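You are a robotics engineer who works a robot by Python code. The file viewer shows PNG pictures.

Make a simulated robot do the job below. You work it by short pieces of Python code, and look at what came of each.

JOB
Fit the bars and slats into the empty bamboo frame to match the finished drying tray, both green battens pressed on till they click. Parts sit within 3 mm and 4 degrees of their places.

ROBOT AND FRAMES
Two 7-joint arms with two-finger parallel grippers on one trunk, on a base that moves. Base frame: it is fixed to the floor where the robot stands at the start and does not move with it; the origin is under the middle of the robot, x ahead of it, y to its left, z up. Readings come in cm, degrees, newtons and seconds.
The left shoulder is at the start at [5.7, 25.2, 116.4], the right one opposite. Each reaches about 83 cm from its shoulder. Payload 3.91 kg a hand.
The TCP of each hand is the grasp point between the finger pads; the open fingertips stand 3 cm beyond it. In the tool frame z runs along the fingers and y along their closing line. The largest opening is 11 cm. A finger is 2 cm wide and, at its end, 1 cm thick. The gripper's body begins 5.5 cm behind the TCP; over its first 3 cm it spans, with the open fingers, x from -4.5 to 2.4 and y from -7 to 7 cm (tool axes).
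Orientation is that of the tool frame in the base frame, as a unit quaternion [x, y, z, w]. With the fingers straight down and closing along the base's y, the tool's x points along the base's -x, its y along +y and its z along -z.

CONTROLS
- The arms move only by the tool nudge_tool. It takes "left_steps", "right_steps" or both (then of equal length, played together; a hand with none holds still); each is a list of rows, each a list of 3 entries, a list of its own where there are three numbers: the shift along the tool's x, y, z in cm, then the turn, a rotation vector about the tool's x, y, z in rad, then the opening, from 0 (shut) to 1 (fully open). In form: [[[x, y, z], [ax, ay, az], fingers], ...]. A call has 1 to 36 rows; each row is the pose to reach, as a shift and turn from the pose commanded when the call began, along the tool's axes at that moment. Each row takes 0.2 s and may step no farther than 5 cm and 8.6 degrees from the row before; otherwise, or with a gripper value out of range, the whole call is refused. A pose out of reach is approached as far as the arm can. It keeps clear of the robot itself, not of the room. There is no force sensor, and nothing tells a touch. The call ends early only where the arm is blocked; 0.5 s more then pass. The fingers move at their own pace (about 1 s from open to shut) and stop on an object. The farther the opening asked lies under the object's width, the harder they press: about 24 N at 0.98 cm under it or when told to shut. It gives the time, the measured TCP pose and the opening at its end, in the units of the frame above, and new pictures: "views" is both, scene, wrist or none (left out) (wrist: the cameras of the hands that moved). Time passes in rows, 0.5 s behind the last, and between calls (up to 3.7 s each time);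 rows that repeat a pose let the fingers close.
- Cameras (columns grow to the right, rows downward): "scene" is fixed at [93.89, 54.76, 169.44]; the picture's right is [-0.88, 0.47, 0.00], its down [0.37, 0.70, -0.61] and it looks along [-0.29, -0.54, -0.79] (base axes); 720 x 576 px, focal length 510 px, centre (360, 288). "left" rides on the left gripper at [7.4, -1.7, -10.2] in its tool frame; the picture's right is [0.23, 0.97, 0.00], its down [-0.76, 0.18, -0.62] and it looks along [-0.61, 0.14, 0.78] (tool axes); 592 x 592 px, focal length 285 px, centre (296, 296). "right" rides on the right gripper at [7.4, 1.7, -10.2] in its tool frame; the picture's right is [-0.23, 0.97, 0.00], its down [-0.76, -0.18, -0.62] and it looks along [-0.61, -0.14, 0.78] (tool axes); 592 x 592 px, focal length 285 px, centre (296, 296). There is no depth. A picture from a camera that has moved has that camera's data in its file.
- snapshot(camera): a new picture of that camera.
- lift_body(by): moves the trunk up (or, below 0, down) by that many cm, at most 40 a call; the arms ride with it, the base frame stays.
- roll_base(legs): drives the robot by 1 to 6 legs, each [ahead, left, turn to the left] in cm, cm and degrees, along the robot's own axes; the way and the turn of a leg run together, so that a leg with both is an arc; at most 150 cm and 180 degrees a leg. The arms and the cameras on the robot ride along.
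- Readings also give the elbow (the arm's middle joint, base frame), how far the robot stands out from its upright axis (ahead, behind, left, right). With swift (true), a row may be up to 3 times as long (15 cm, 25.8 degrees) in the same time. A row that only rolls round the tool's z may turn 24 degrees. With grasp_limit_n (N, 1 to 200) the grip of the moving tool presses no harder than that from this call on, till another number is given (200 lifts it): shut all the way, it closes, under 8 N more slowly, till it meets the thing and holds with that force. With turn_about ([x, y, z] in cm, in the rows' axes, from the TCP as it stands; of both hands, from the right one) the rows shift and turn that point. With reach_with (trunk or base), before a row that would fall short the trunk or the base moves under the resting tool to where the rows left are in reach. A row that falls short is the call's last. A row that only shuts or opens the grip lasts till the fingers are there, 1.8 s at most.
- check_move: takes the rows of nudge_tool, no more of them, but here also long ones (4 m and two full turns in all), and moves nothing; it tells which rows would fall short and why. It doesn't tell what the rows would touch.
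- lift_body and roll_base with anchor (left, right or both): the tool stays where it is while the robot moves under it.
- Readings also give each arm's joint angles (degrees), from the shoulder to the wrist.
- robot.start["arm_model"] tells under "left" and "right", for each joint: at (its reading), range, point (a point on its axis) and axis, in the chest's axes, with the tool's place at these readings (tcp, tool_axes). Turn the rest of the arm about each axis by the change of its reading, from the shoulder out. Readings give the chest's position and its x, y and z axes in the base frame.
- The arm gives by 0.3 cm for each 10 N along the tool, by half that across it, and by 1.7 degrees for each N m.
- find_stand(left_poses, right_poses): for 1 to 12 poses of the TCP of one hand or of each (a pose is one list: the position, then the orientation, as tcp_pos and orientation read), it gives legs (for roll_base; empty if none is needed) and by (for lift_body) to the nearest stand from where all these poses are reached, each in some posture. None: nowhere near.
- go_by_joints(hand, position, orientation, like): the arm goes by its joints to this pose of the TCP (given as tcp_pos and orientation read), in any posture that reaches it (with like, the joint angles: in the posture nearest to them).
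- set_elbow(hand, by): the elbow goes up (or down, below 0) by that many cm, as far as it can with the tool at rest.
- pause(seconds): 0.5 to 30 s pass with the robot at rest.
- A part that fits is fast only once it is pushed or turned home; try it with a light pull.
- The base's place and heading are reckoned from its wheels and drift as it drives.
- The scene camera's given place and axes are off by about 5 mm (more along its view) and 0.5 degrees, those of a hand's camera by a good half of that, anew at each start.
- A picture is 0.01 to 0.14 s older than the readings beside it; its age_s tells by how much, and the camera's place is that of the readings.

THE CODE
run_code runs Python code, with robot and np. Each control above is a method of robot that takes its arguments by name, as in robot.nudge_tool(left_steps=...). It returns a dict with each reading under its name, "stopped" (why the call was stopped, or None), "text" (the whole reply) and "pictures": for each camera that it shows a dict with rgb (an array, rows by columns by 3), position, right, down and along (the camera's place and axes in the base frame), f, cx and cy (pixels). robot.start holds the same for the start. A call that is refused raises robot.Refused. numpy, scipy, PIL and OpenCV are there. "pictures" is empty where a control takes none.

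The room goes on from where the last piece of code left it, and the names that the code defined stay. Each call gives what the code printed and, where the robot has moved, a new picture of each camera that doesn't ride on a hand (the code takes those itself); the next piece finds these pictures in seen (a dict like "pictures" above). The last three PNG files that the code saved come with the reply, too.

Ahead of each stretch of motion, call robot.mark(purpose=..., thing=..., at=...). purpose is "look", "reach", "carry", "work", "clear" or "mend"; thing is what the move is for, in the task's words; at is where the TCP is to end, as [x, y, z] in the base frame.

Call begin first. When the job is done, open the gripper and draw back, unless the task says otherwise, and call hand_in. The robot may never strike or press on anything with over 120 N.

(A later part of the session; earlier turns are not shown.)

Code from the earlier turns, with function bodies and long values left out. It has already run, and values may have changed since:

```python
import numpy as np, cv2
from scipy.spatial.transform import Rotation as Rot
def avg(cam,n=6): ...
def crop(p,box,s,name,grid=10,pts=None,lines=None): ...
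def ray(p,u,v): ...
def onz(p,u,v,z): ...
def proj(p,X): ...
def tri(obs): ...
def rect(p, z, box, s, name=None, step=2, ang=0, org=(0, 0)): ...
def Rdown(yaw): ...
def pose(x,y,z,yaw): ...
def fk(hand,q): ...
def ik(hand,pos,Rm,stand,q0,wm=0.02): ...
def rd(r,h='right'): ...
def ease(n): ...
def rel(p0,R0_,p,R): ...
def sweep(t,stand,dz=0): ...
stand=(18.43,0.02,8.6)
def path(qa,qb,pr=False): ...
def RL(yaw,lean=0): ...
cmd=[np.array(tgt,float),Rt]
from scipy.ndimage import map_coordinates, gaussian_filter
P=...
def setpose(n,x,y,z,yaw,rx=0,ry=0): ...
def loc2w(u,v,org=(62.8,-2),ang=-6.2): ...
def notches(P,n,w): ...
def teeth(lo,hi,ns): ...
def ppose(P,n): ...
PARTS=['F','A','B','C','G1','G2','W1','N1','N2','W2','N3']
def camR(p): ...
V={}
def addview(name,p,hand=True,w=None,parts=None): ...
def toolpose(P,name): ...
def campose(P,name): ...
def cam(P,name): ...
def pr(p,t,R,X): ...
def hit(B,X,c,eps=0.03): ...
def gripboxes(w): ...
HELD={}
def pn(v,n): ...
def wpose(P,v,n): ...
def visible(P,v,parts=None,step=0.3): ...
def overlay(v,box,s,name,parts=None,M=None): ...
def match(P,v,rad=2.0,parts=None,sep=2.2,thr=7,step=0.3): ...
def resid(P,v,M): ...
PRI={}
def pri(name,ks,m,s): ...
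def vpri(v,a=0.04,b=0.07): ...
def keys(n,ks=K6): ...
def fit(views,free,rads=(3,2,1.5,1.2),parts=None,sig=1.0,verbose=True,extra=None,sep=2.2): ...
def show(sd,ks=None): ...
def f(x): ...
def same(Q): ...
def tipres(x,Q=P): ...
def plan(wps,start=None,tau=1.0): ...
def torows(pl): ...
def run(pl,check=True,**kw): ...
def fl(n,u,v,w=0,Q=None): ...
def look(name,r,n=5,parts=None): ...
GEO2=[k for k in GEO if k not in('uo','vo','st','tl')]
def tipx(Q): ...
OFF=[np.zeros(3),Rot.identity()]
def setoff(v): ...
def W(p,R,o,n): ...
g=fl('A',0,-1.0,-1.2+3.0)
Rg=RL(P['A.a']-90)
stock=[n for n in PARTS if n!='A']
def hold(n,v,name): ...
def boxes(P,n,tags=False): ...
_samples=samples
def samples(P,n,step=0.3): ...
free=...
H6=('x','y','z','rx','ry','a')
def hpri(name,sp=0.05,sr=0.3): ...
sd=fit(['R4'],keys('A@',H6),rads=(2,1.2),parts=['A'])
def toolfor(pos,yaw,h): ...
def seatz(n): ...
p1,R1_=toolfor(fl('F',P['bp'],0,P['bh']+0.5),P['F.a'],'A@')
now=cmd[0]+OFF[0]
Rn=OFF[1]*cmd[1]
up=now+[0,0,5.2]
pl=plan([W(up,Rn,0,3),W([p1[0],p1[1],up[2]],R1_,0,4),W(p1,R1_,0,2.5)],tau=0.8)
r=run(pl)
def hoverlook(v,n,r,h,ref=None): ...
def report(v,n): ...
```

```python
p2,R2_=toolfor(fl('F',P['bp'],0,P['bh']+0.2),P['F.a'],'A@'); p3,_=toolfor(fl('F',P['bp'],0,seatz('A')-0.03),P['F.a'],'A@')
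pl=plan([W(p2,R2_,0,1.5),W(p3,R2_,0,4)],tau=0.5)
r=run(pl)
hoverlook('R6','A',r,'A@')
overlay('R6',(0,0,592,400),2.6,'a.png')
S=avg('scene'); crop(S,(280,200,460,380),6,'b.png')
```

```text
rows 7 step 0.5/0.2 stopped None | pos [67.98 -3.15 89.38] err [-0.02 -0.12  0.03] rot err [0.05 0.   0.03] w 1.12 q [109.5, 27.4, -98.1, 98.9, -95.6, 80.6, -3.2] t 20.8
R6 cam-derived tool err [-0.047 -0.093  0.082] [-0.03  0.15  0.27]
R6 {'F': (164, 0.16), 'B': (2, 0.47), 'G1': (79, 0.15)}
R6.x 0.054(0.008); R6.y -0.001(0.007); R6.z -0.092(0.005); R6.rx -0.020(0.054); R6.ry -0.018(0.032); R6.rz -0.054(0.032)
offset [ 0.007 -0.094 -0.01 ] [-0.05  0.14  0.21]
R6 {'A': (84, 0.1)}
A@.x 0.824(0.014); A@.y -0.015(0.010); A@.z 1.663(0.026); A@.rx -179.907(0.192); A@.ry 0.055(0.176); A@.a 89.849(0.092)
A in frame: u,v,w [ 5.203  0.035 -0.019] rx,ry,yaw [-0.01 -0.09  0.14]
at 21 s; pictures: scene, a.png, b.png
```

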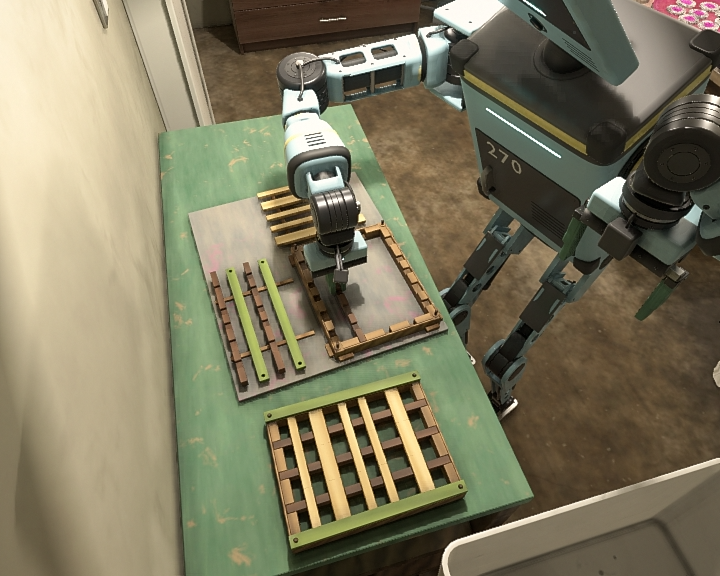

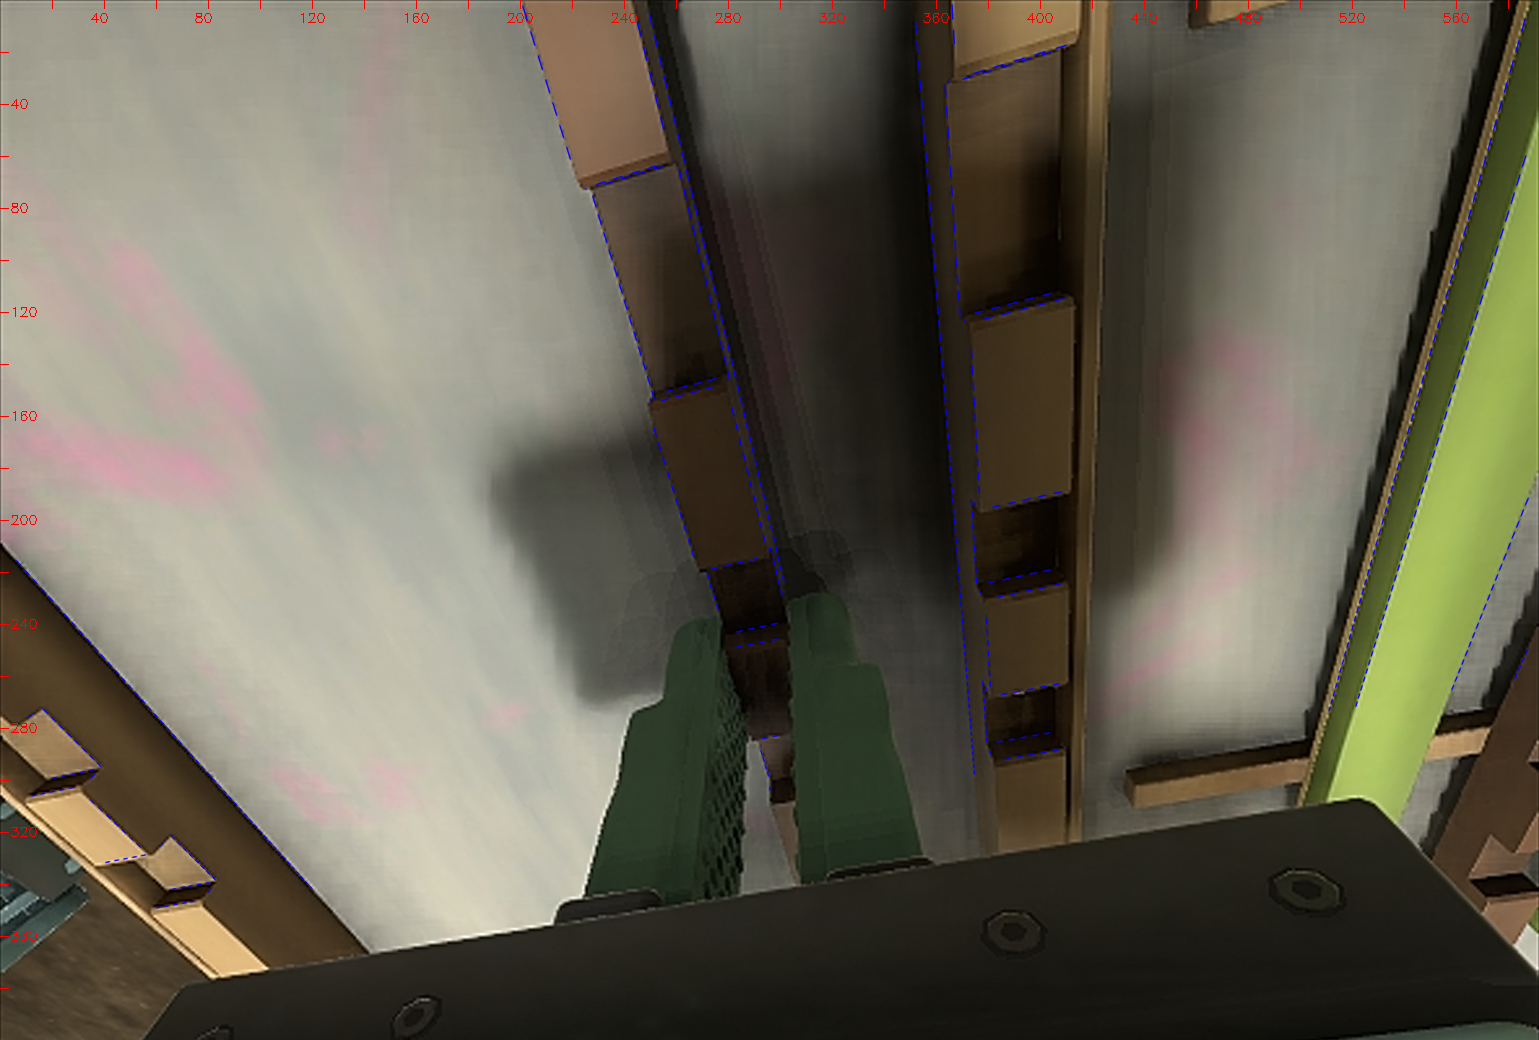

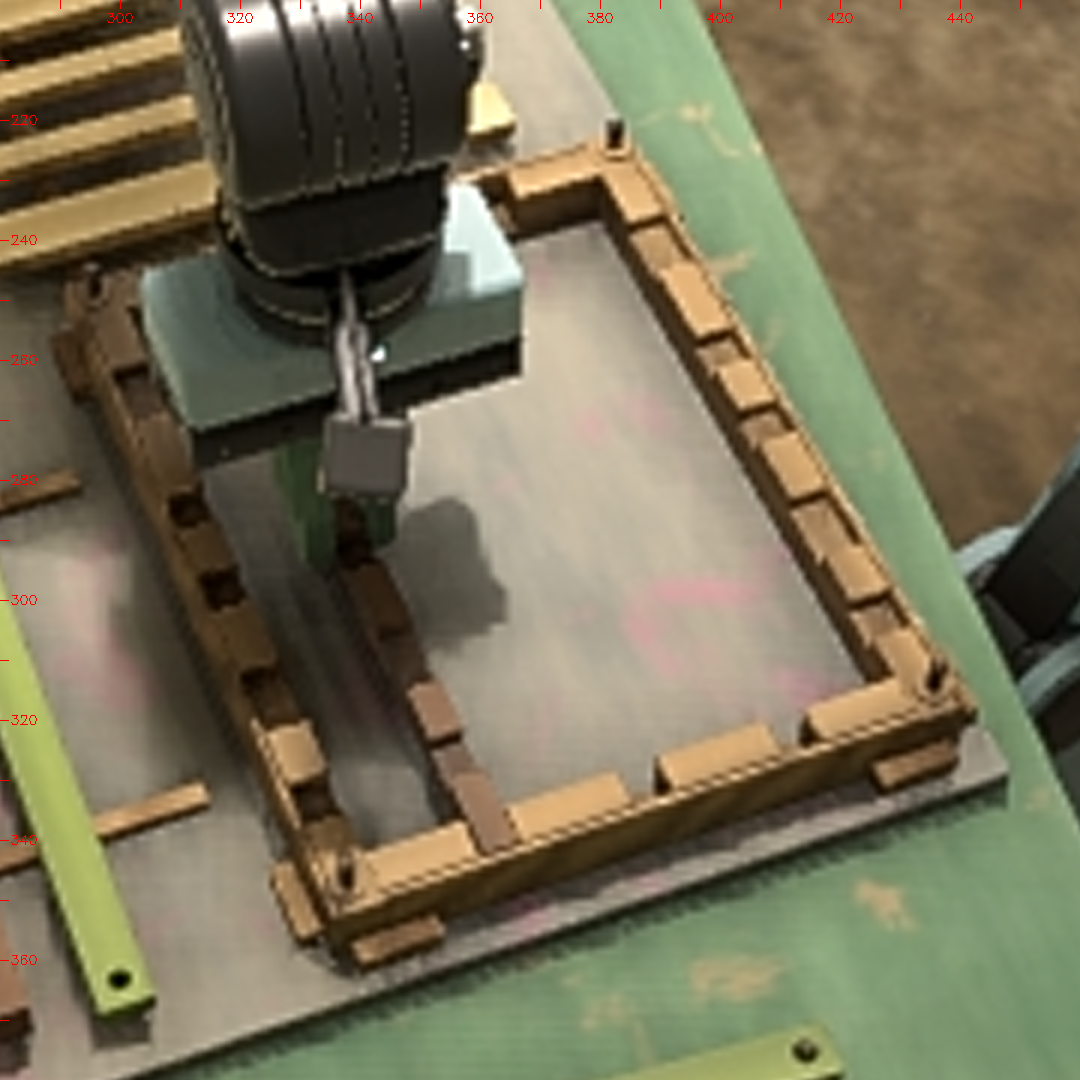

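```python
def commit(v,n):
    t,R=wpose(P,v,n); e=Rot.from_matrix(R).as_euler('xyz',degrees=True); setpose(n+'s',*t,e[2],0,0); NOW[n]=n+'s'
NOW={}
_look=look
def look(name,r,n=5,parts=None):
    p=_look(name,r,n,parts)
    for k,q in NOW.items(): HELD[(name,k)]=q
    return p
commit('R6','A')
def tipgrip(pt,R): return np.array(pt)-R.apply([0,0,2.95])
now=cmd[0]+OFF[0]; Rn=OFF[1]*cmd[1]
Rg=RL(P['C.a']-90,22); g=tipgrip(fl('C',0,-4.8,-1.25),Rg)
q,e,el=ik('right',g,Rg.as_matrix(),stand,np.array([110,10,-96,50,-90,70,-50.])); print(g,q.round(),e)
pl0=[(cmd[0],cmd[1],2.4),(cmd[0],cmd[1],2.4)]
pl=plan([W(now+[0,0,3.4],Rn,2.4,2),W(g+[0,0,3.6],Rg,2.4,7),W(g,Rg,2.4,3)],start=pl0[-1],tau=0.8)
full=pl0+pl+[(pl[-1][0],pl[-1][1],2.4),(pl[-1][0],pl[-1][1],0.0)]
print(robot.check_move(right_steps=torows(full))['text'])
print(np.round([fl('F',0,0)*0+p+R.apply([0,0,3]) for p,R,o in full],1))
```

```text
[ 90.14366822 -10.58089192  89.06685003] [103.  20. -83.  35. -79.  73. -64.] 0.00028789889952106156
every row is in reach
[[68.  -3.  86.3]
 [68.  -3.  86.3]
 [68.  -3.  86.9]
 [68.  -3.  88.3]
 [68.9 -3.3 89.5]
 [71.5 -4.  89.7]
 [74.6 -4.9 89.7]
 [77.6 -5.8 89.8]
 [80.7 -6.6 89.8]
 [83.8 -7.5 89.8]
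 [86.9 -8.4 89.8]
 [89.4 -9.1 89.7]
 [90.3 -9.4 88.8]
 [90.3 -9.4 87.7]
 [90.3 -9.4 86.7]
 [90.3 -9.4 86.3]
 [90.3 -9.4 86.3]
 [90.3 -9.4 86.3]]
at 21 s; pictures: scene
```

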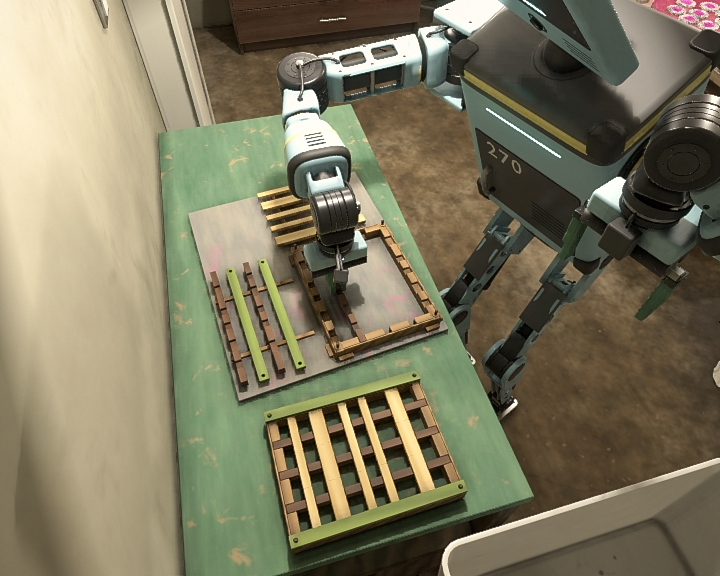

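```python
def release_and_fetch(g,Rg,o_rel,o_new,nrows,lift=3.4,drop=3.6,what='',was='',close=True,via=None):
    now=cmd[0]+OFF[0]; Rn=OFF[1]*cmd[1]
    pl0=[(cmd[0],cmd[1],o_rel),(cmd[0],cmd[1],o_rel)]
    mid=[W(*v) for v in via] if via else []
    pl=plan([W(now+[0,0,lift],Rn,o_rel,2)]+mid+[W(g+[0,0,drop],Rg,o_new,nrows),W(g,Rg,o_new,3)],start=pl0[-1],tau=0.8)
    full=pl0+pl
    if close: full+=[(pl[-1][0],pl[-1][1],o_new),(pl[-1][0],pl[-1][1],0.0)]
    robot.mark(purpose='reach',thing=what,at=list(map(float,g)))
    return run(full)
def grasplook(v,n,r):
    look(v,r); ref=[m for m in PARTS if m!=n]
    sd=fit([v],keys(v),rads=(6,4,2.5,1.5,1.2),parts=ref,sig=0.7,sep=2.5); show(sd); setoff(v)
    h=n+'@'; hold(n,v,h); hpri(h,0.04,0.2)
    P[h+'.y']=-0.02
    sd=fit([v],keys(h,H6),rads=(4,2,1.2),parts=[n],sig=0.7); show(sd)
g=tipgrip(fl('C',0,-4.6,-1.2),Rg)
r=release_and_fetch(g,Rg,2.4,2.4,7,what='farthest brown bar')
grasplook('R7','C',r)
overlay('R7',(0,0,592,400),2.6,'a.png')
```

```text
rows 18 step 3.2/3.1 stopped None | pos [ 90.24 -10.43  89.11] err [ 0.08 -0.14 -0.02] rot err [-0.16  0.08 -0.25] w 1.13 q [102.7, 19.1, -82.3, 36.2, -80.1, 72.8, -62.3] t 25.1
R7 cam-derived tool err [ 0.02  -0.138  0.019] [-0.18  0.1  -0.04]
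R7 {'F': (2, 0.24), 'B': (159, 0.16), 'G1': (155, 0.26), 'G2': (114, 0.1)}
R7.x 0.149(0.008); R7.y 0.004(0.010); R7.z -0.065(0.017); R7.rx -0.052(0.054); R7.ry -0.005(0.057); R7.rz -0.097(0.040)
offset [ 0.169 -0.135 -0.046] [-0.24  0.1  -0.13]
C@ [4.76, -0.202, 3.52, 158.181, -0.185, 89.698]
R7 {'C': (73, 0.08)}
C@.x 4.754(0.008); C@.y -0.035(0.007); C@.z 3.524(0.032); C@.rx 158.159(0.189); C@.ry -0.113(0.173); C@.a 89.877(0.140)
at 25 s; pictures: scene, a.png
```

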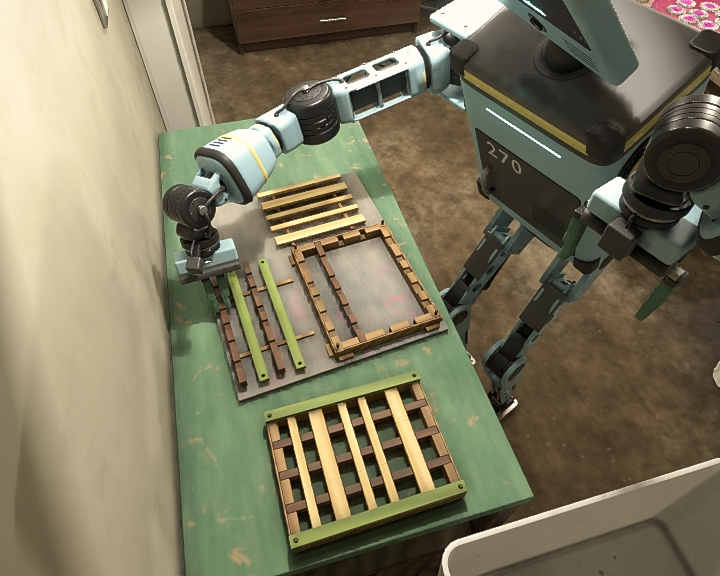

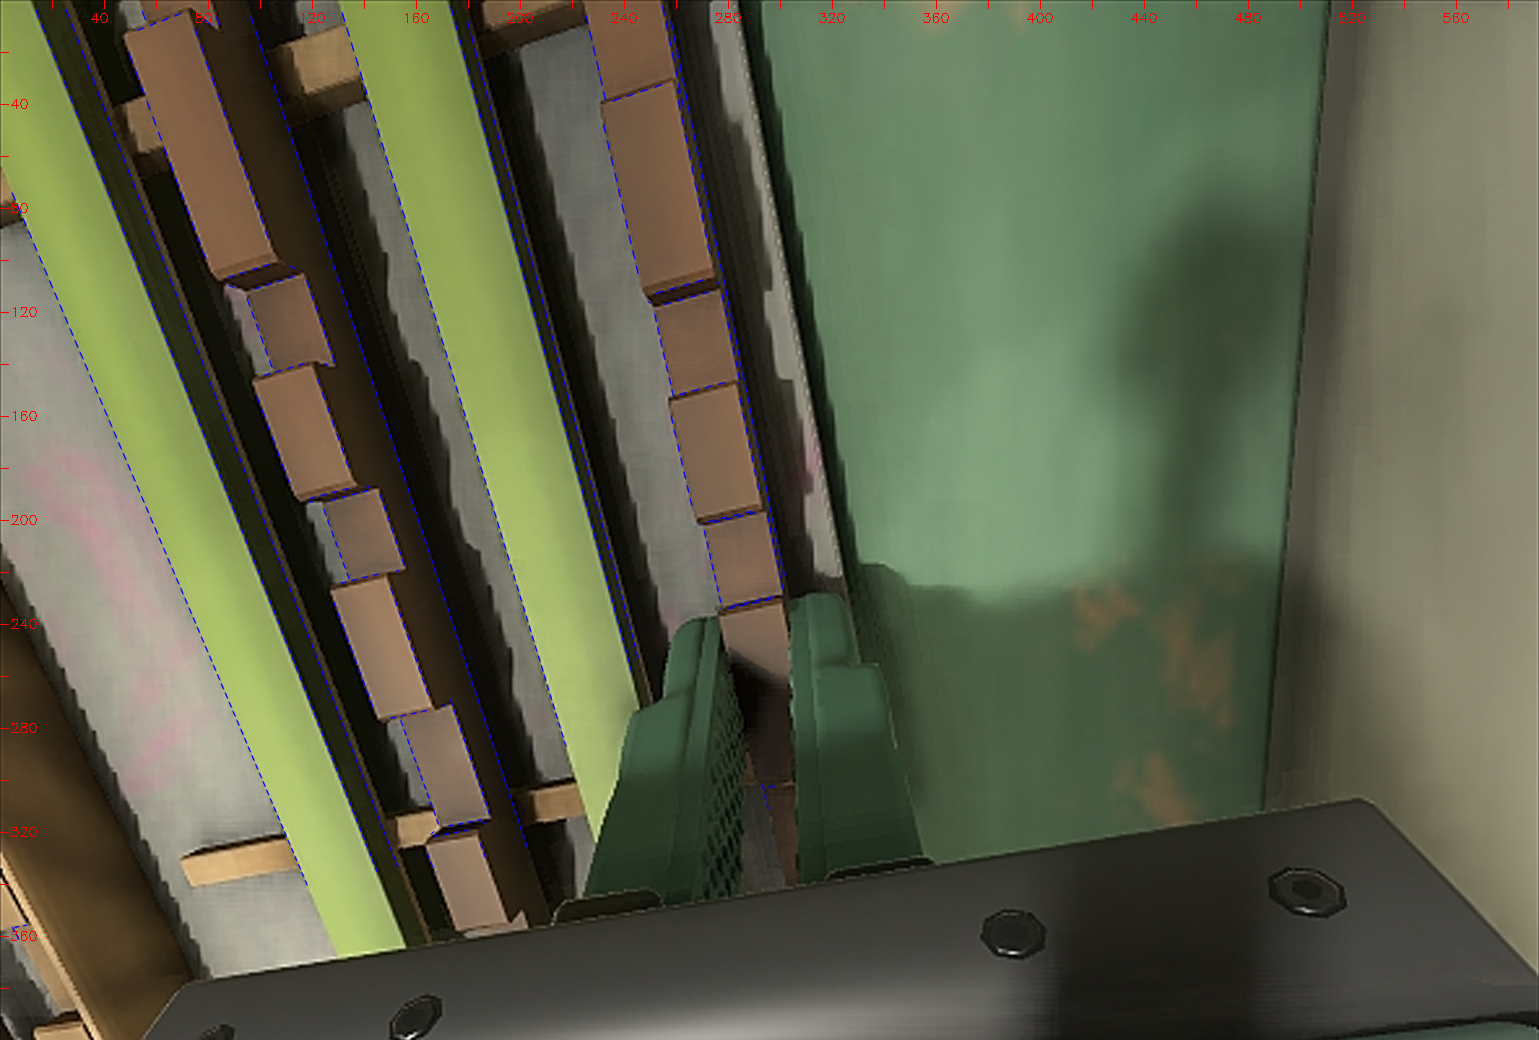

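```python
def carry(n,pos,yaw,lift,nrows,off=None,what='',via=None,drop_rows=2.5,final=None):
    now=cmd[0].copy(); Rn=cmd[1]
    if off is not None: OFF[0]=np.array(off[0],float); OFF[1]=Rot.from_rotvec(np.radians(off[1]))
    p1,R1_=toolfor(pos,yaw,n+'@'); up=now+[0,0,lift]
    robot.mark(purpose='carry',thing=what,at=list(map(float,p1-[0,0,final or 0])))
    mid=[W(*v) for v in via] if via else []
    pl=plan([(up,Rn,0,3)]+mid+[W([p1[0],p1[1],max(up[2],p1[2]+1.5)],R1_,0,nrows),W(p1,R1_,0,drop_rows)],tau=0.8)
    return run(pl)
r=carry('C',fl('F',0,0,P['bh']+0.5),P['F.a'],5.3,8,off=((0.01,-0.12,-0.04),(-0.03,0.15,0.05)),what='brown bar to the middle notches of the frame',final=2.3)
hoverlook('R8','C',r,'C@')
overlay('R8',(0,0,592,400),2.6,'a.png')
```

```text
rows 16 step 3.3/0.0 stopped None | pos [62.35 -7.29 91.51] err [0.03 0.08 0.01] rot err [-0.09 -0.18  0.07] w 1.12 q [102.7, 49.9, -90.9, 122.8, -100.7, 64.1, -2.3] t 28.6
R8 cam-derived tool err [ 0.075 -0.145 -0.067] [-0.09 -0.12  0.27]
R8 {'F': (247, 0.14), 'A': (136, 0.18)}
R8.x -0.019(0.008); R8.y 0.042(0.008); R8.z 0.053(0.008); R8.rx -0.056(0.046); R8.ry -0.029(0.047); R8.rz -0.025(0.024)
offset [ 0.056 -0.102 -0.014] [-0.14 -0.15  0.24]
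R8 {'C': (74, 0.08)}
C@.x 4.754(0.008); C@.y -0.032(0.007); C@.z 3.533(0.031); C@.rx 158.167(0.188); C@.ry -0.132(0.181); C@.a 89.907(0.131)
C in frame: u,v,w [0.036 0.023 2.273] rx,ry,yaw [-0.07 -0.28  0.17]
at 29 s; pictures: scene, a.png
```

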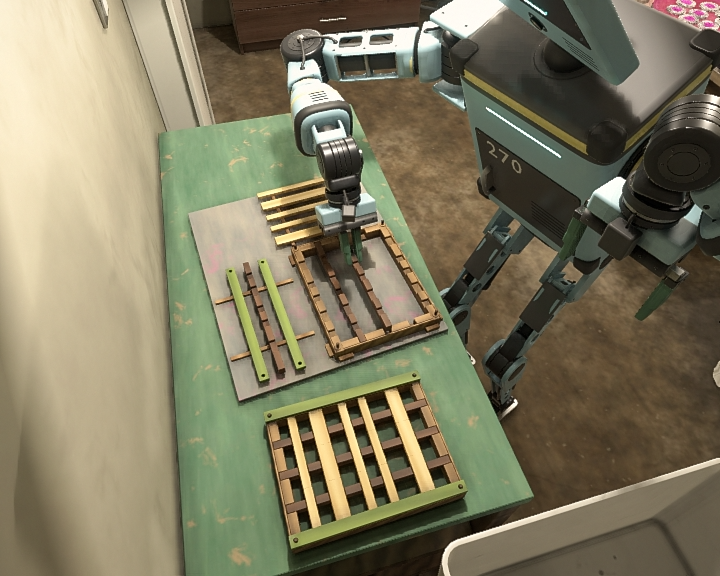

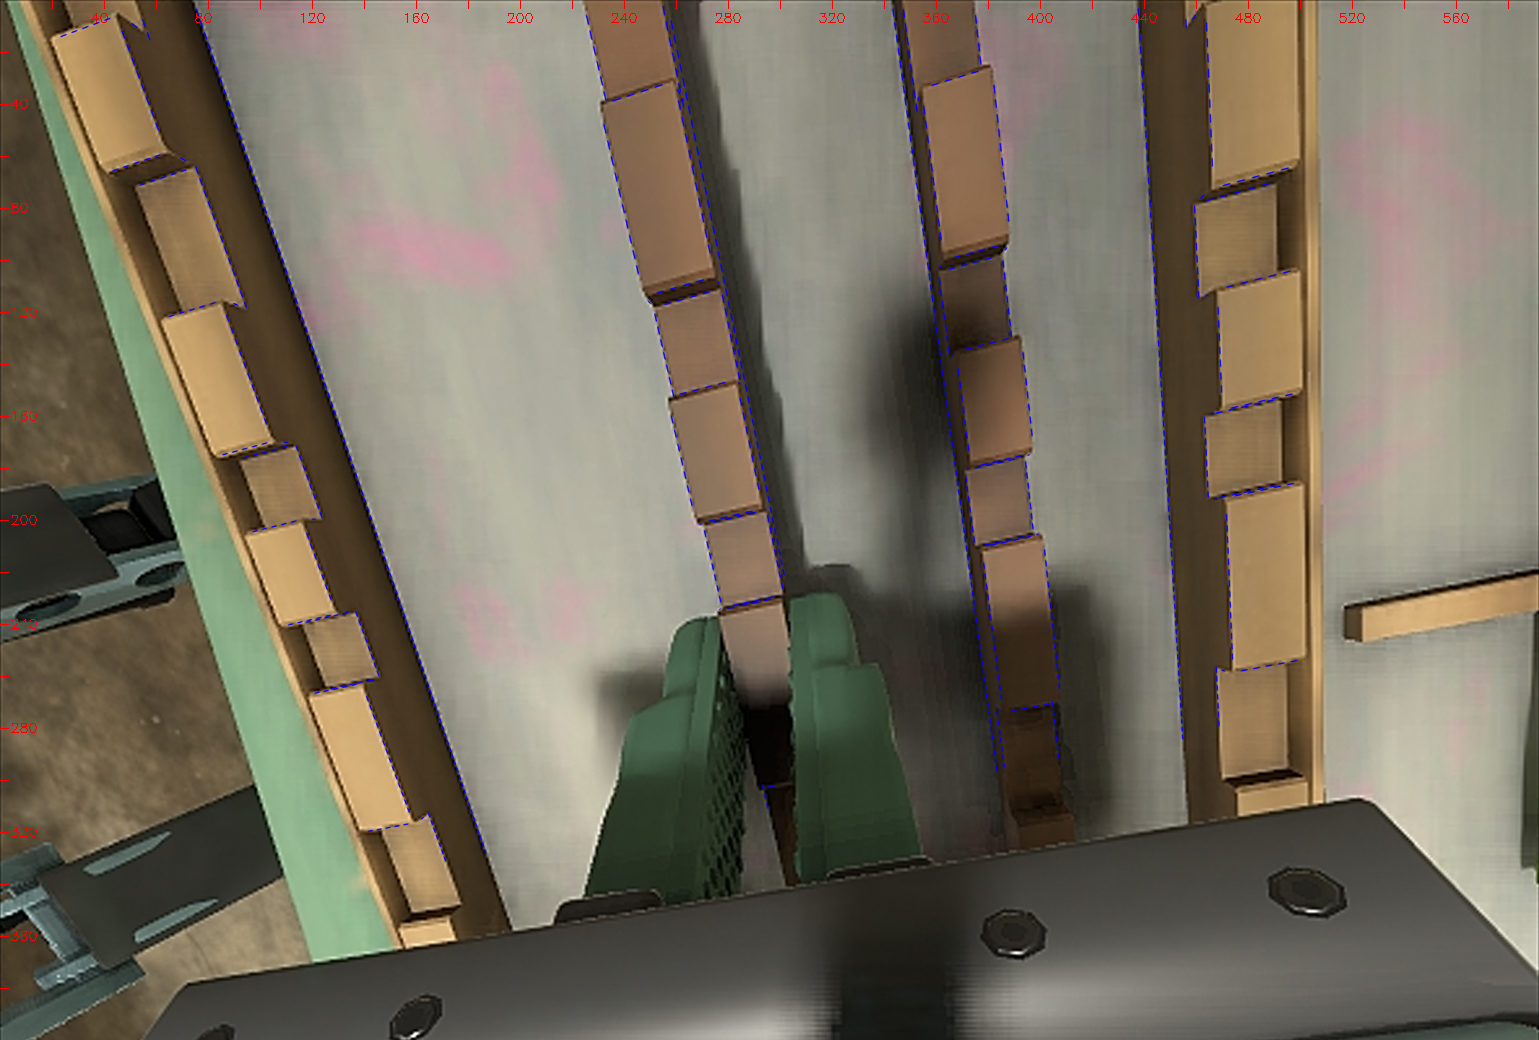

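```python
def lower(n,u,v,yaw,w0,w1,rows=4,gain=0.7):
    p2,R2_=toolfor(fl('F',u,v,w0),yaw,n+'@'); p3,_=toolfor(fl('F',u,v,w1),yaw,n+'@')
    a=W(p2,R2_,0,1.5); b=W(p3,R2_,0,rows)
    # apply only part of the small turn: the joints' play follows the way they move
    Rc=Rot.from_rotvec(gain*(a[1]*cmd[1].inv()).as_rotvec())*cmd[1]
    th=ppose(P,n+'@')[0]; dp=a[1].apply(th)-Rc.apply(th)
    return run(plan([(a[0]+dp,Rc,0,a[3]),(b[0]+dp,Rc,0,b[3])],tau=0.5))
r=lower('C',0,0,P['F.a'],P['bh']+0.2,seatz('C')-0.04)
hoverlook('R9','C',r,'C@')
S=avg('scene'); crop(S,(280,200,460,380),6,'b.png')
```

```text
rows 7 step 0.5/0.1 stopped None | pos [62.19 -7.42 89.16] err [-0.08 -0.03  0.02] rot err [ 0.01 -0.36  0.11] w 1.12 q [100.8, 49.6, -93.2, 121.9, -103.6, 61.5, -2.3] t 30.3
R9 cam-derived tool err [ 0.095 -0.107  0.059] [-0.13 -0.29  0.38]
R9 {'F': (219, 0.16), 'A': (119, 0.16)}
R9.x -0.127(0.006); R9.y 0.008(0.006); R9.z -0.032(0.006); R9.rx -0.053(0.044); R9.ry -0.039(0.043); R9.rz -0.006(0.024)
offset [-0.032 -0.1    0.027] [-0.18 -0.33  0.37]
R9 {'C': (72, 0.07)}
C@.x 4.756(0.008); C@.y -0.025(0.007); C@.z 3.529(0.032); C@.rx 158.160(0.189); C@.ry -0.155(0.183); C@.a 90.068(0.139)
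C in frame: u,v,w [-0.088 -0.006 -0.035] rx,ry,yaw [-0.04 -0.18  0.04]
at 30 s; pictures: scene, b.png
```

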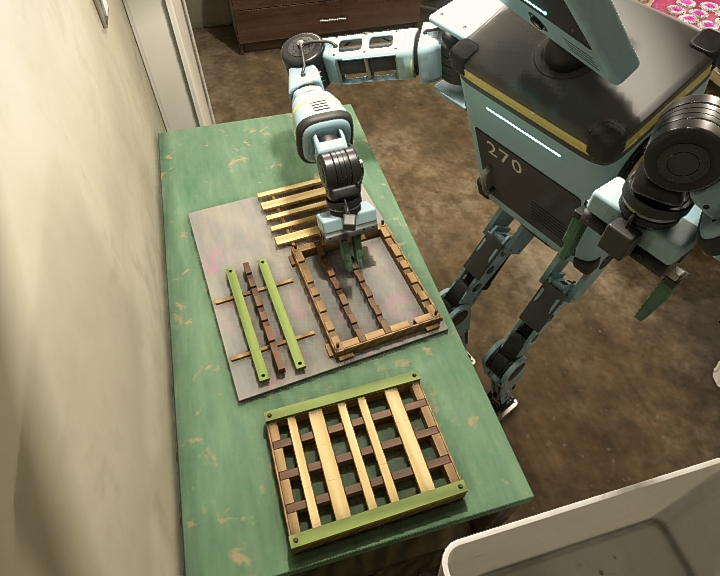

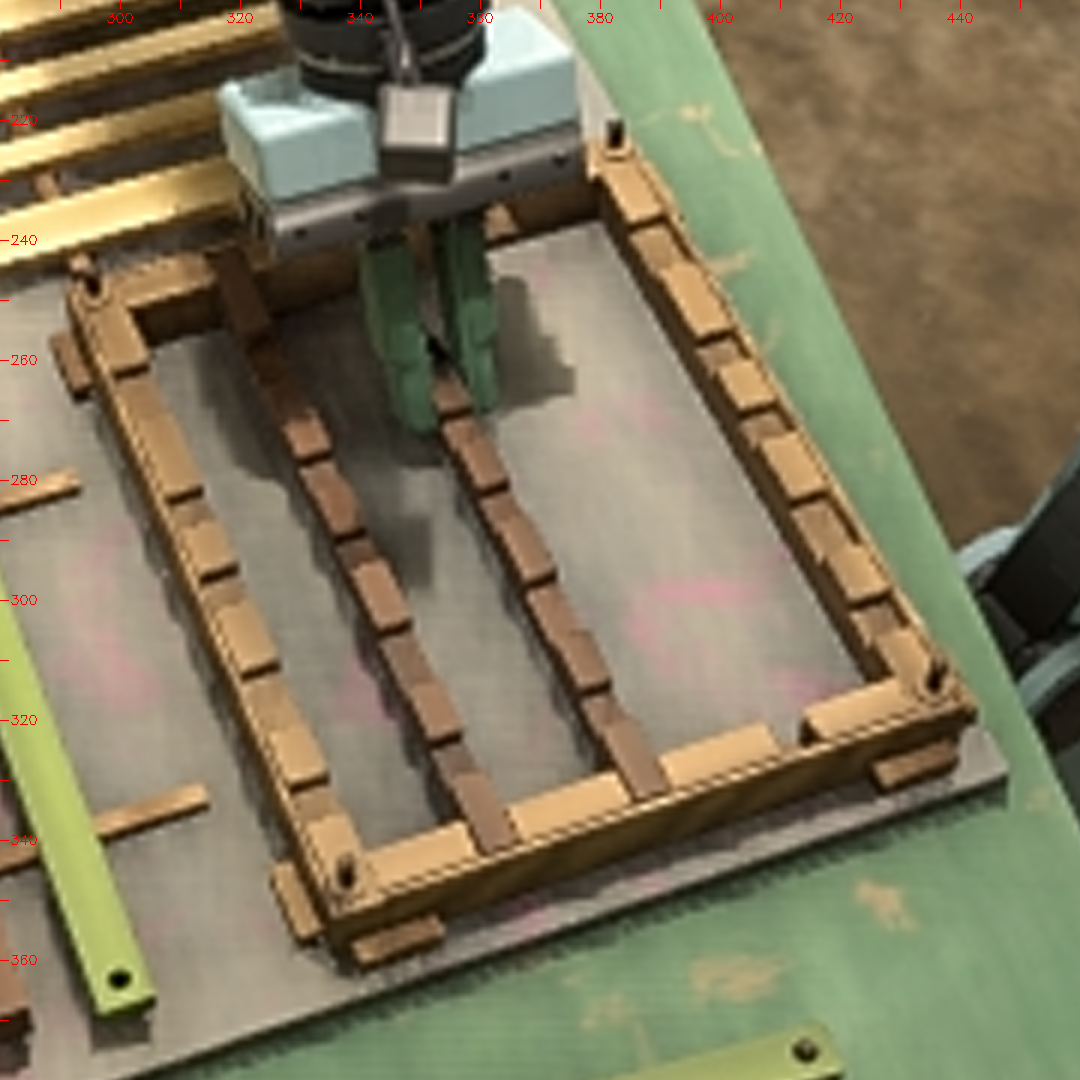

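```python
commit('R9','C')
OFF[0]=np.array([0.03,-0.1,-0.02]); OFF[1]=Rot.from_rotvec(np.radians([-0.1,0,0.15]))
Rg=RL(P['B.a']-180-90); g=tipgrip(fl('B',0,-1.0,-1.2),Rg)
pt,Rt=fl('F',-P['bp'],-1,1.8),RL(P['F.a']+90)
print(ik('right',pt,Rt.as_matrix(),stand,np.array([115,25,-100,115,-95,80,-160.]))[:2])
r=release_and_fetch(g,Rg,2.4,2.3,7,what='last brown bar')
grasplook('R10','B',r)
overlay('R10',(0,0,592,400),2.2,'a.png')
```

```text
(array([ 115.09514642,   27.42488758, -105.85440574,  118.69695263,  -96.72066818,   76.09261023, -163.46844431]), np.float64(0.00036048119024550035))
rows 18 step 3.1/3.0 stopped None | pos [83.89 -3.07 89.32] err [-0.05 -0.14 -0.03] rot err [ 0.06 -0.01  0.12] w 1.12 q [107.6, 11.3, -94.2, 49.3, -91.0, 81.8, -37.2] t 34.6
R10 cam-derived tool err [ 0.162 -0.179 -0.011] [-0.08  0.07  0.29]
R10 {'F': (40, 0.18), 'A': (59, 0.11), 'C': (10, 0.05), 'G1': (101, 0.28), 'G2': (48, 0.12)}
R10.x -0.029(0.006); R10.y 0.081(0.014); R10.z -0.016(0.010); R10.rx 0.029(0.060); R10.ry -0.054(0.040); R10.rz -0.062(0.040)
offset [ 0.134 -0.097 -0.027] [-0.06  0.02  0.23]
B@ [-1.014, -0.104, 1.742, -179.957, -0.021, -89.922]
R10 {'B': (85, 0.15)}
B@.x -1.026(0.007); B@.y -0.013(0.012); B@.z 1.741(0.027); B@.rx -179.953(0.184); B@.ry -0.092(0.174); B@.a -90.015(0.094)
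at 35 s; pictures: scene, a.png
```

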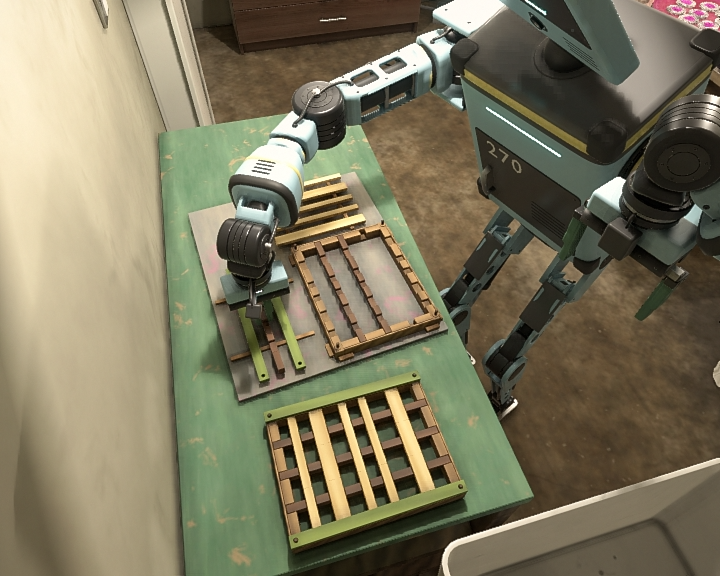

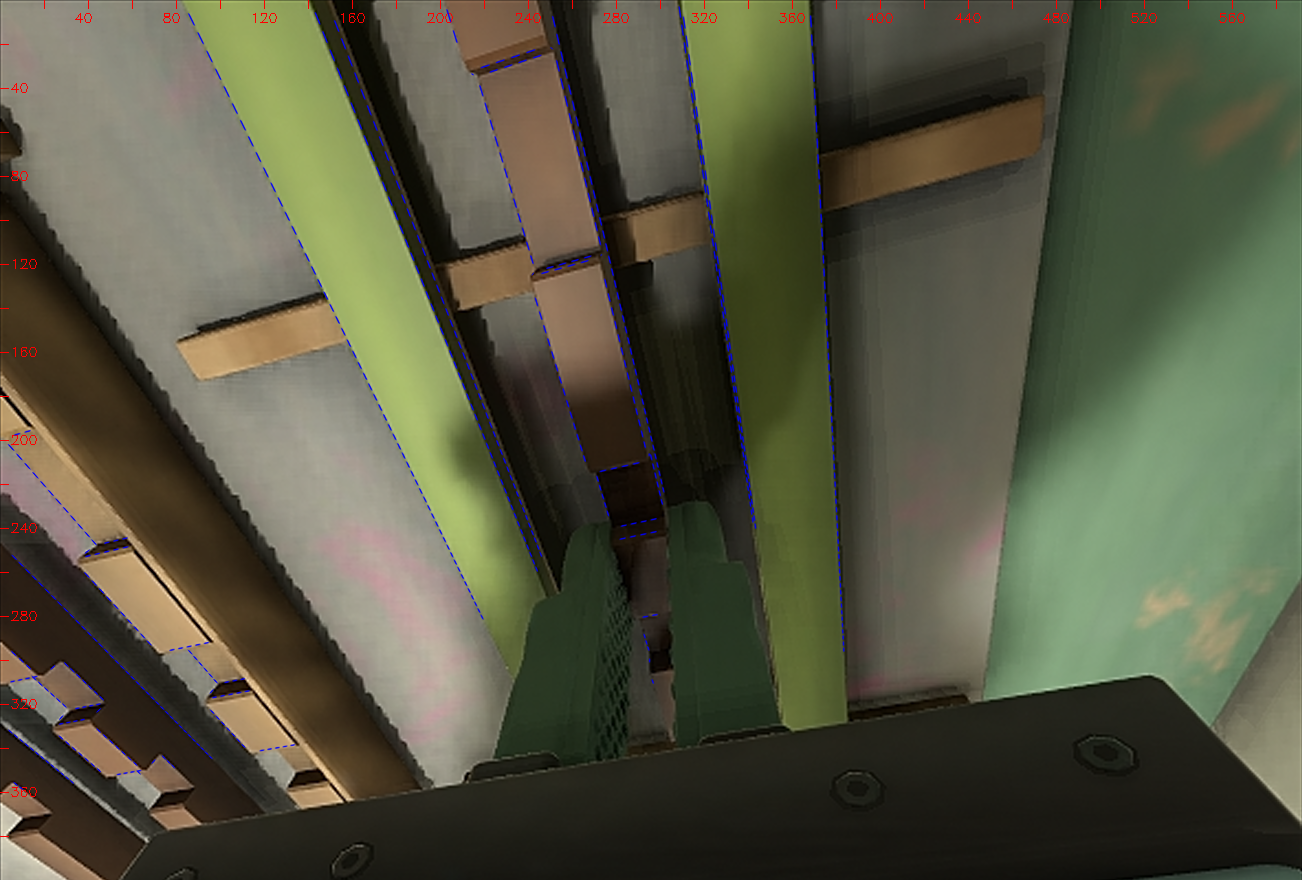

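```python
def torows(pl):
    rows=[];prev=np.zeros(3)
    for p,R,o in pl:
        a,b=rel(cmd[0],cmd[1],p,R); b=np.array(b); n=np.linalg.norm(b)
        if n>1:
            b2=b*(n-2*np.pi)/n
            if np.linalg.norm(b2-prev)<np.linalg.norm(b-prev): b=b2
        prev=b; rows.append([a,list(map(float,b)),float(np.clip(o/11,0,1))])
    return rows
zt=cmd[0][2]+5.5
r=carry('B',fl('F',-P['bp'],0,P['bh']+0.5),P['F.a'],5.5,11.5,off=((0.03,-0.1,-0.02),(-0.05,0,0.15)),what='last brown bar, turned half round, to the near notches',final=2.3,
        via=[((70,-2.5,zt),RL(-6),0,11.5)])
hoverlook('R11','B',r,'B@'); print(-P['bp'])
overlay('R11',(0,0,592,400),2.6,'a.png')
```

```text
rows 31 step 1.8/7.6 stopped None | pos [57.55 -2.19 91.76] err [-0.02 -0.02  0.04] rot err [-0.08  0.01  0.13] w 1.12 q [111.7, 27.7, -98.1, 119.2, -96.3, 83.2, -163.5] t 41.1
R11 cam-derived tool err [0.111 0.141 0.223] [0.   0.05 0.31]
R11 {'F': (168, 0.31), 'A': (110, 0.12), 'C': (105, 0.65), 'G1': (40, 0.24)}
R11.x -0.117(0.007); R11.y -0.008(0.016); R11.z -0.207(0.010); R11.rx 0.002(0.054); R11.ry 0.038(0.037); R11.rz -0.043(0.041)
offset [-0.006  0.133  0.016] [0.   0.09 0.27]
R11 {'B': (81, 0.14)}
B@.x -1.015(0.012); B@.y -0.015(0.013); B@.z 1.760(0.028); B@.rx -179.928(0.191); B@.ry -0.022(0.185); B@.a -90.077(0.103)
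B in frame: u,v,w [-5.276  0.218  2.281] rx,ry,yaw [0.07 0.02 0.18]
-5.212343894870812
at 41 s; pictures: scene, a.png
```

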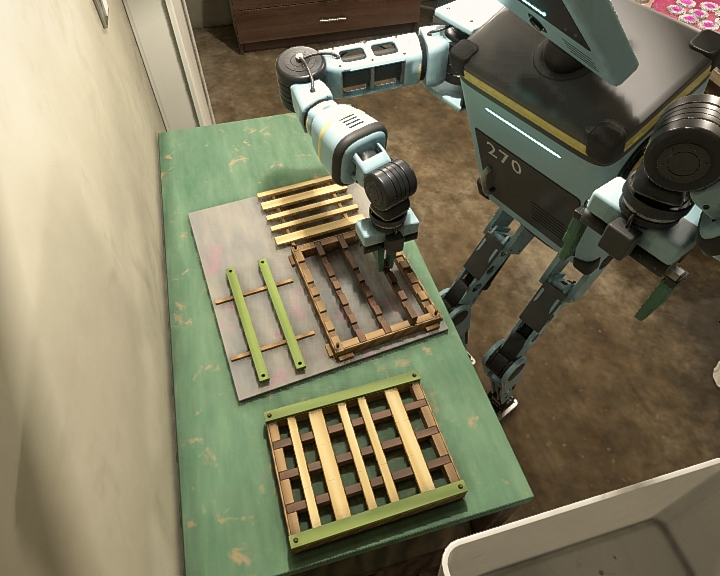

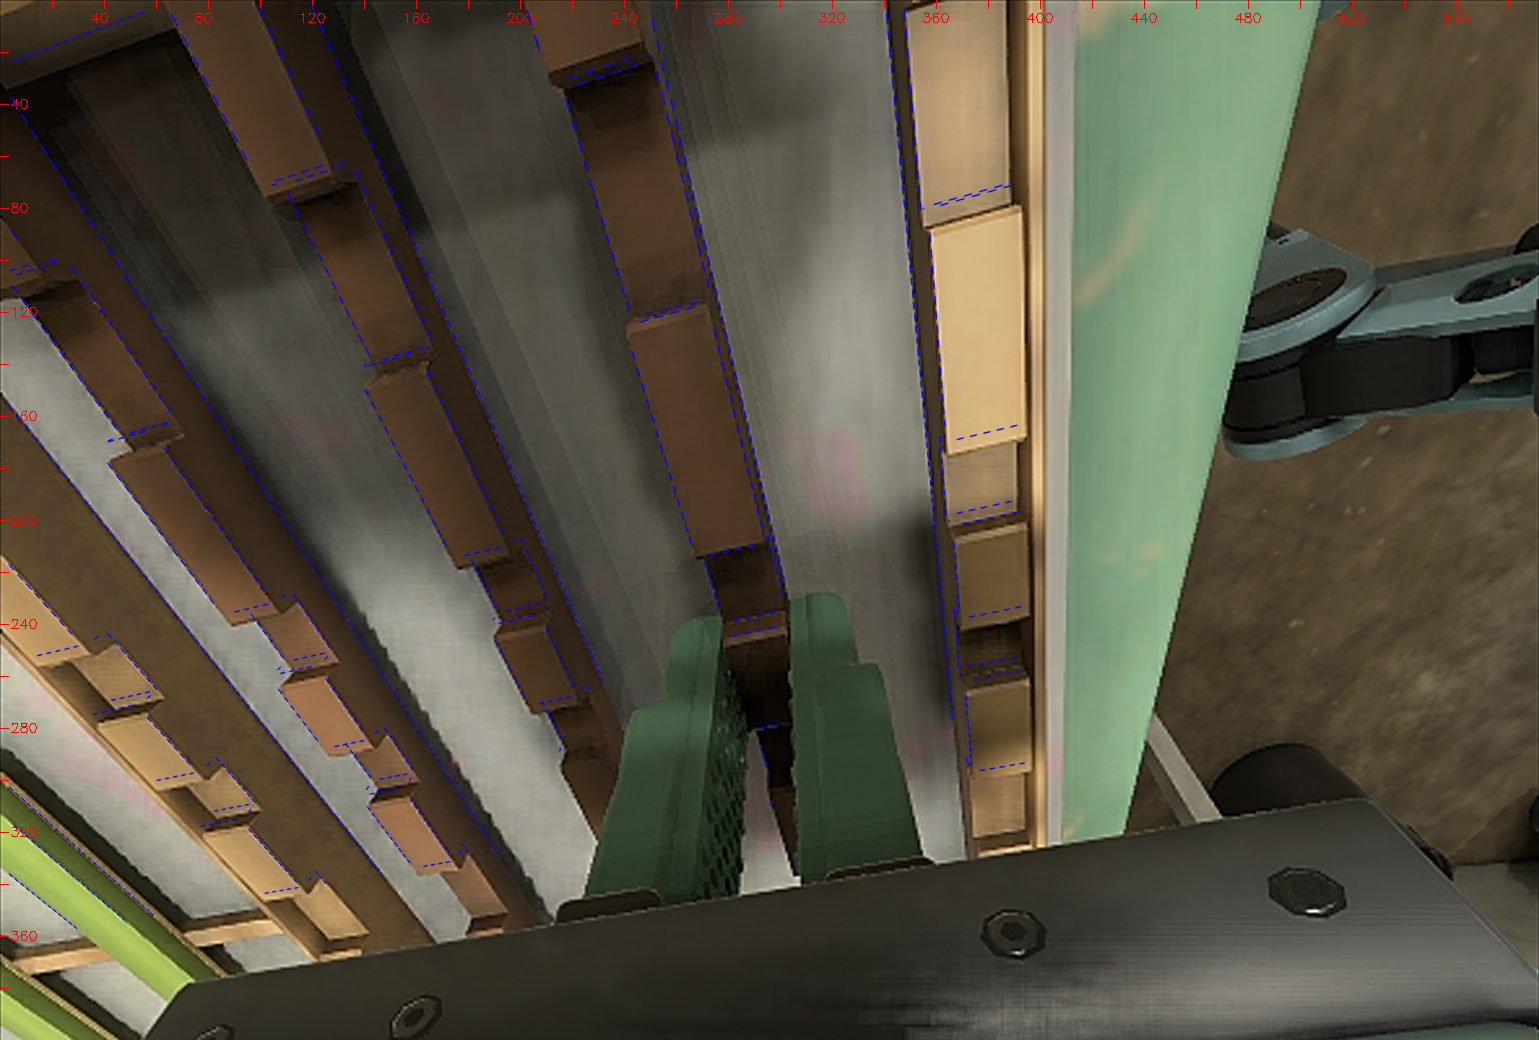

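```python
def gradimg(v):
    if 'gx' not in V[v]:
        I=np.sqrt(V[v]['img']+4)*16; V[v]['gx']=gaussian_filter(I,(0.8,0.8,0),order=(0,1,0)); V[v]['gy']=gaussian_filter(I,(0.8,0.8,0),order=(1,0,0))
    return V[v]['gx'],V[v]['gy']
def coarse(v,ks,grids,parts):
    vis=visible(P,v,parts,0.3); gx,gy=gradimg(v); import itertools
    best=[];base=[P[k] for k in ks]; Bs={n:boxes(P,n) for n in vis}
    Xl={n:Bs[n][o['bi'],:,0]+o['fr']*(Bs[n][o['bi'],:,1]-Bs[n][o['bi'],:,0]) for n,o in vis.items()}
    nr=np.vstack([np.stack([-o['d'][:,1],o['d'][:,0]],1) for o in vis.values()]); wl=np.concatenate([np.minimum(1,o['ln']/10) for o in vis.values()])
    for d in itertools.product(*grids):
        Q=dict(P)
        for k,b,x in zip(ks,base,d): Q[k]=b+x
        t,R=campose(Q,v); X=np.vstack([Xl[n]@wpose(Q,v,n)[1].T+wpose(Q,v,n)[0] for n in vis])
        uv=pr(V[v]['p'],t,R,X)-0.5
        mx=uv[:,0].astype(np.float32)[None];my=uv[:,1].astype(np.float32)[None]
        g=cv2.remap(gx,mx,my,cv2.INTER_LINEAR)[0]*nr[:,:1]+cv2.remap(gy,mx,my,cv2.INTER_LINEAR)[0]*nr[:,1:]
        best.append(((wl*np.minimum(np.linalg.norm(g,axis=1),25)).sum(),d))
    best.sort(key=lambda a:-a[0]); d=best[0][1]
    for k,b,x in zip(ks,base,d): P[k]=b+float(x)
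    print('coarse',ks,np.round(d,2),'score %.0f'%best[0][0])
G=lambda a,s:np.arange(-a,a+1e-6,s)
ref=[m for m in PARTS if m!='B']
coarse('R11',keys('R11','xyz'),(G(.2,.05),G(.6,.05),G(.15,.075)),ref)
sd=fit(['R11'],keys('R11'),rads=(2,1.5,1.2),parts=ref,sig=0.7); show(sd)
coarse('R11',['B@.x'],(G(.3,.02),),['B'])
sd=fit(['R11'],keys('B@',H6),rads=(1.5,1.2),parts=['B'],sig=0.7); show(sd); report('R11','B')
g2=V['R11']['p']['rgb']; V['R11']['p']['rgb']=(255*(g2/255.)**0.65).astype(np.uint8); overlay('R11',(0,0,440,380),3.4,'a.png'); V['R11']['p']['rgb']=g2
```

```text
coarse ['R11.x', 'R11.y', 'R11.z'] [-0.05 -0.25  0.  ] score 11033
R11 {'F': (212, 0.27), 'A': (130, 0.15), 'C': (121, 0.63), 'G1': (40, 0.2)}
R11.x -0.138(0.006); R11.y -0.238(0.009); R11.z -0.216(0.010); R11.rx -0.095(0.049); R11.ry 0.027(0.035); R11.rz -0.105(0.031)
coarse ['B@.x'] [0.] score 1528
R11 {'B': (81, 0.14)}
B@.x -1.015(0.012); B@.y -0.015(0.013); B@.z 1.760(0.027); B@.rx -179.928(0.191); B@.ry -0.022(0.185); B@.a -90.077(0.103)
B in frame: u,v,w [-5.271 -0.016  2.271] rx,ry,yaw [-0.03  0.    0.12]
at 41 s; pictures: a.png
```

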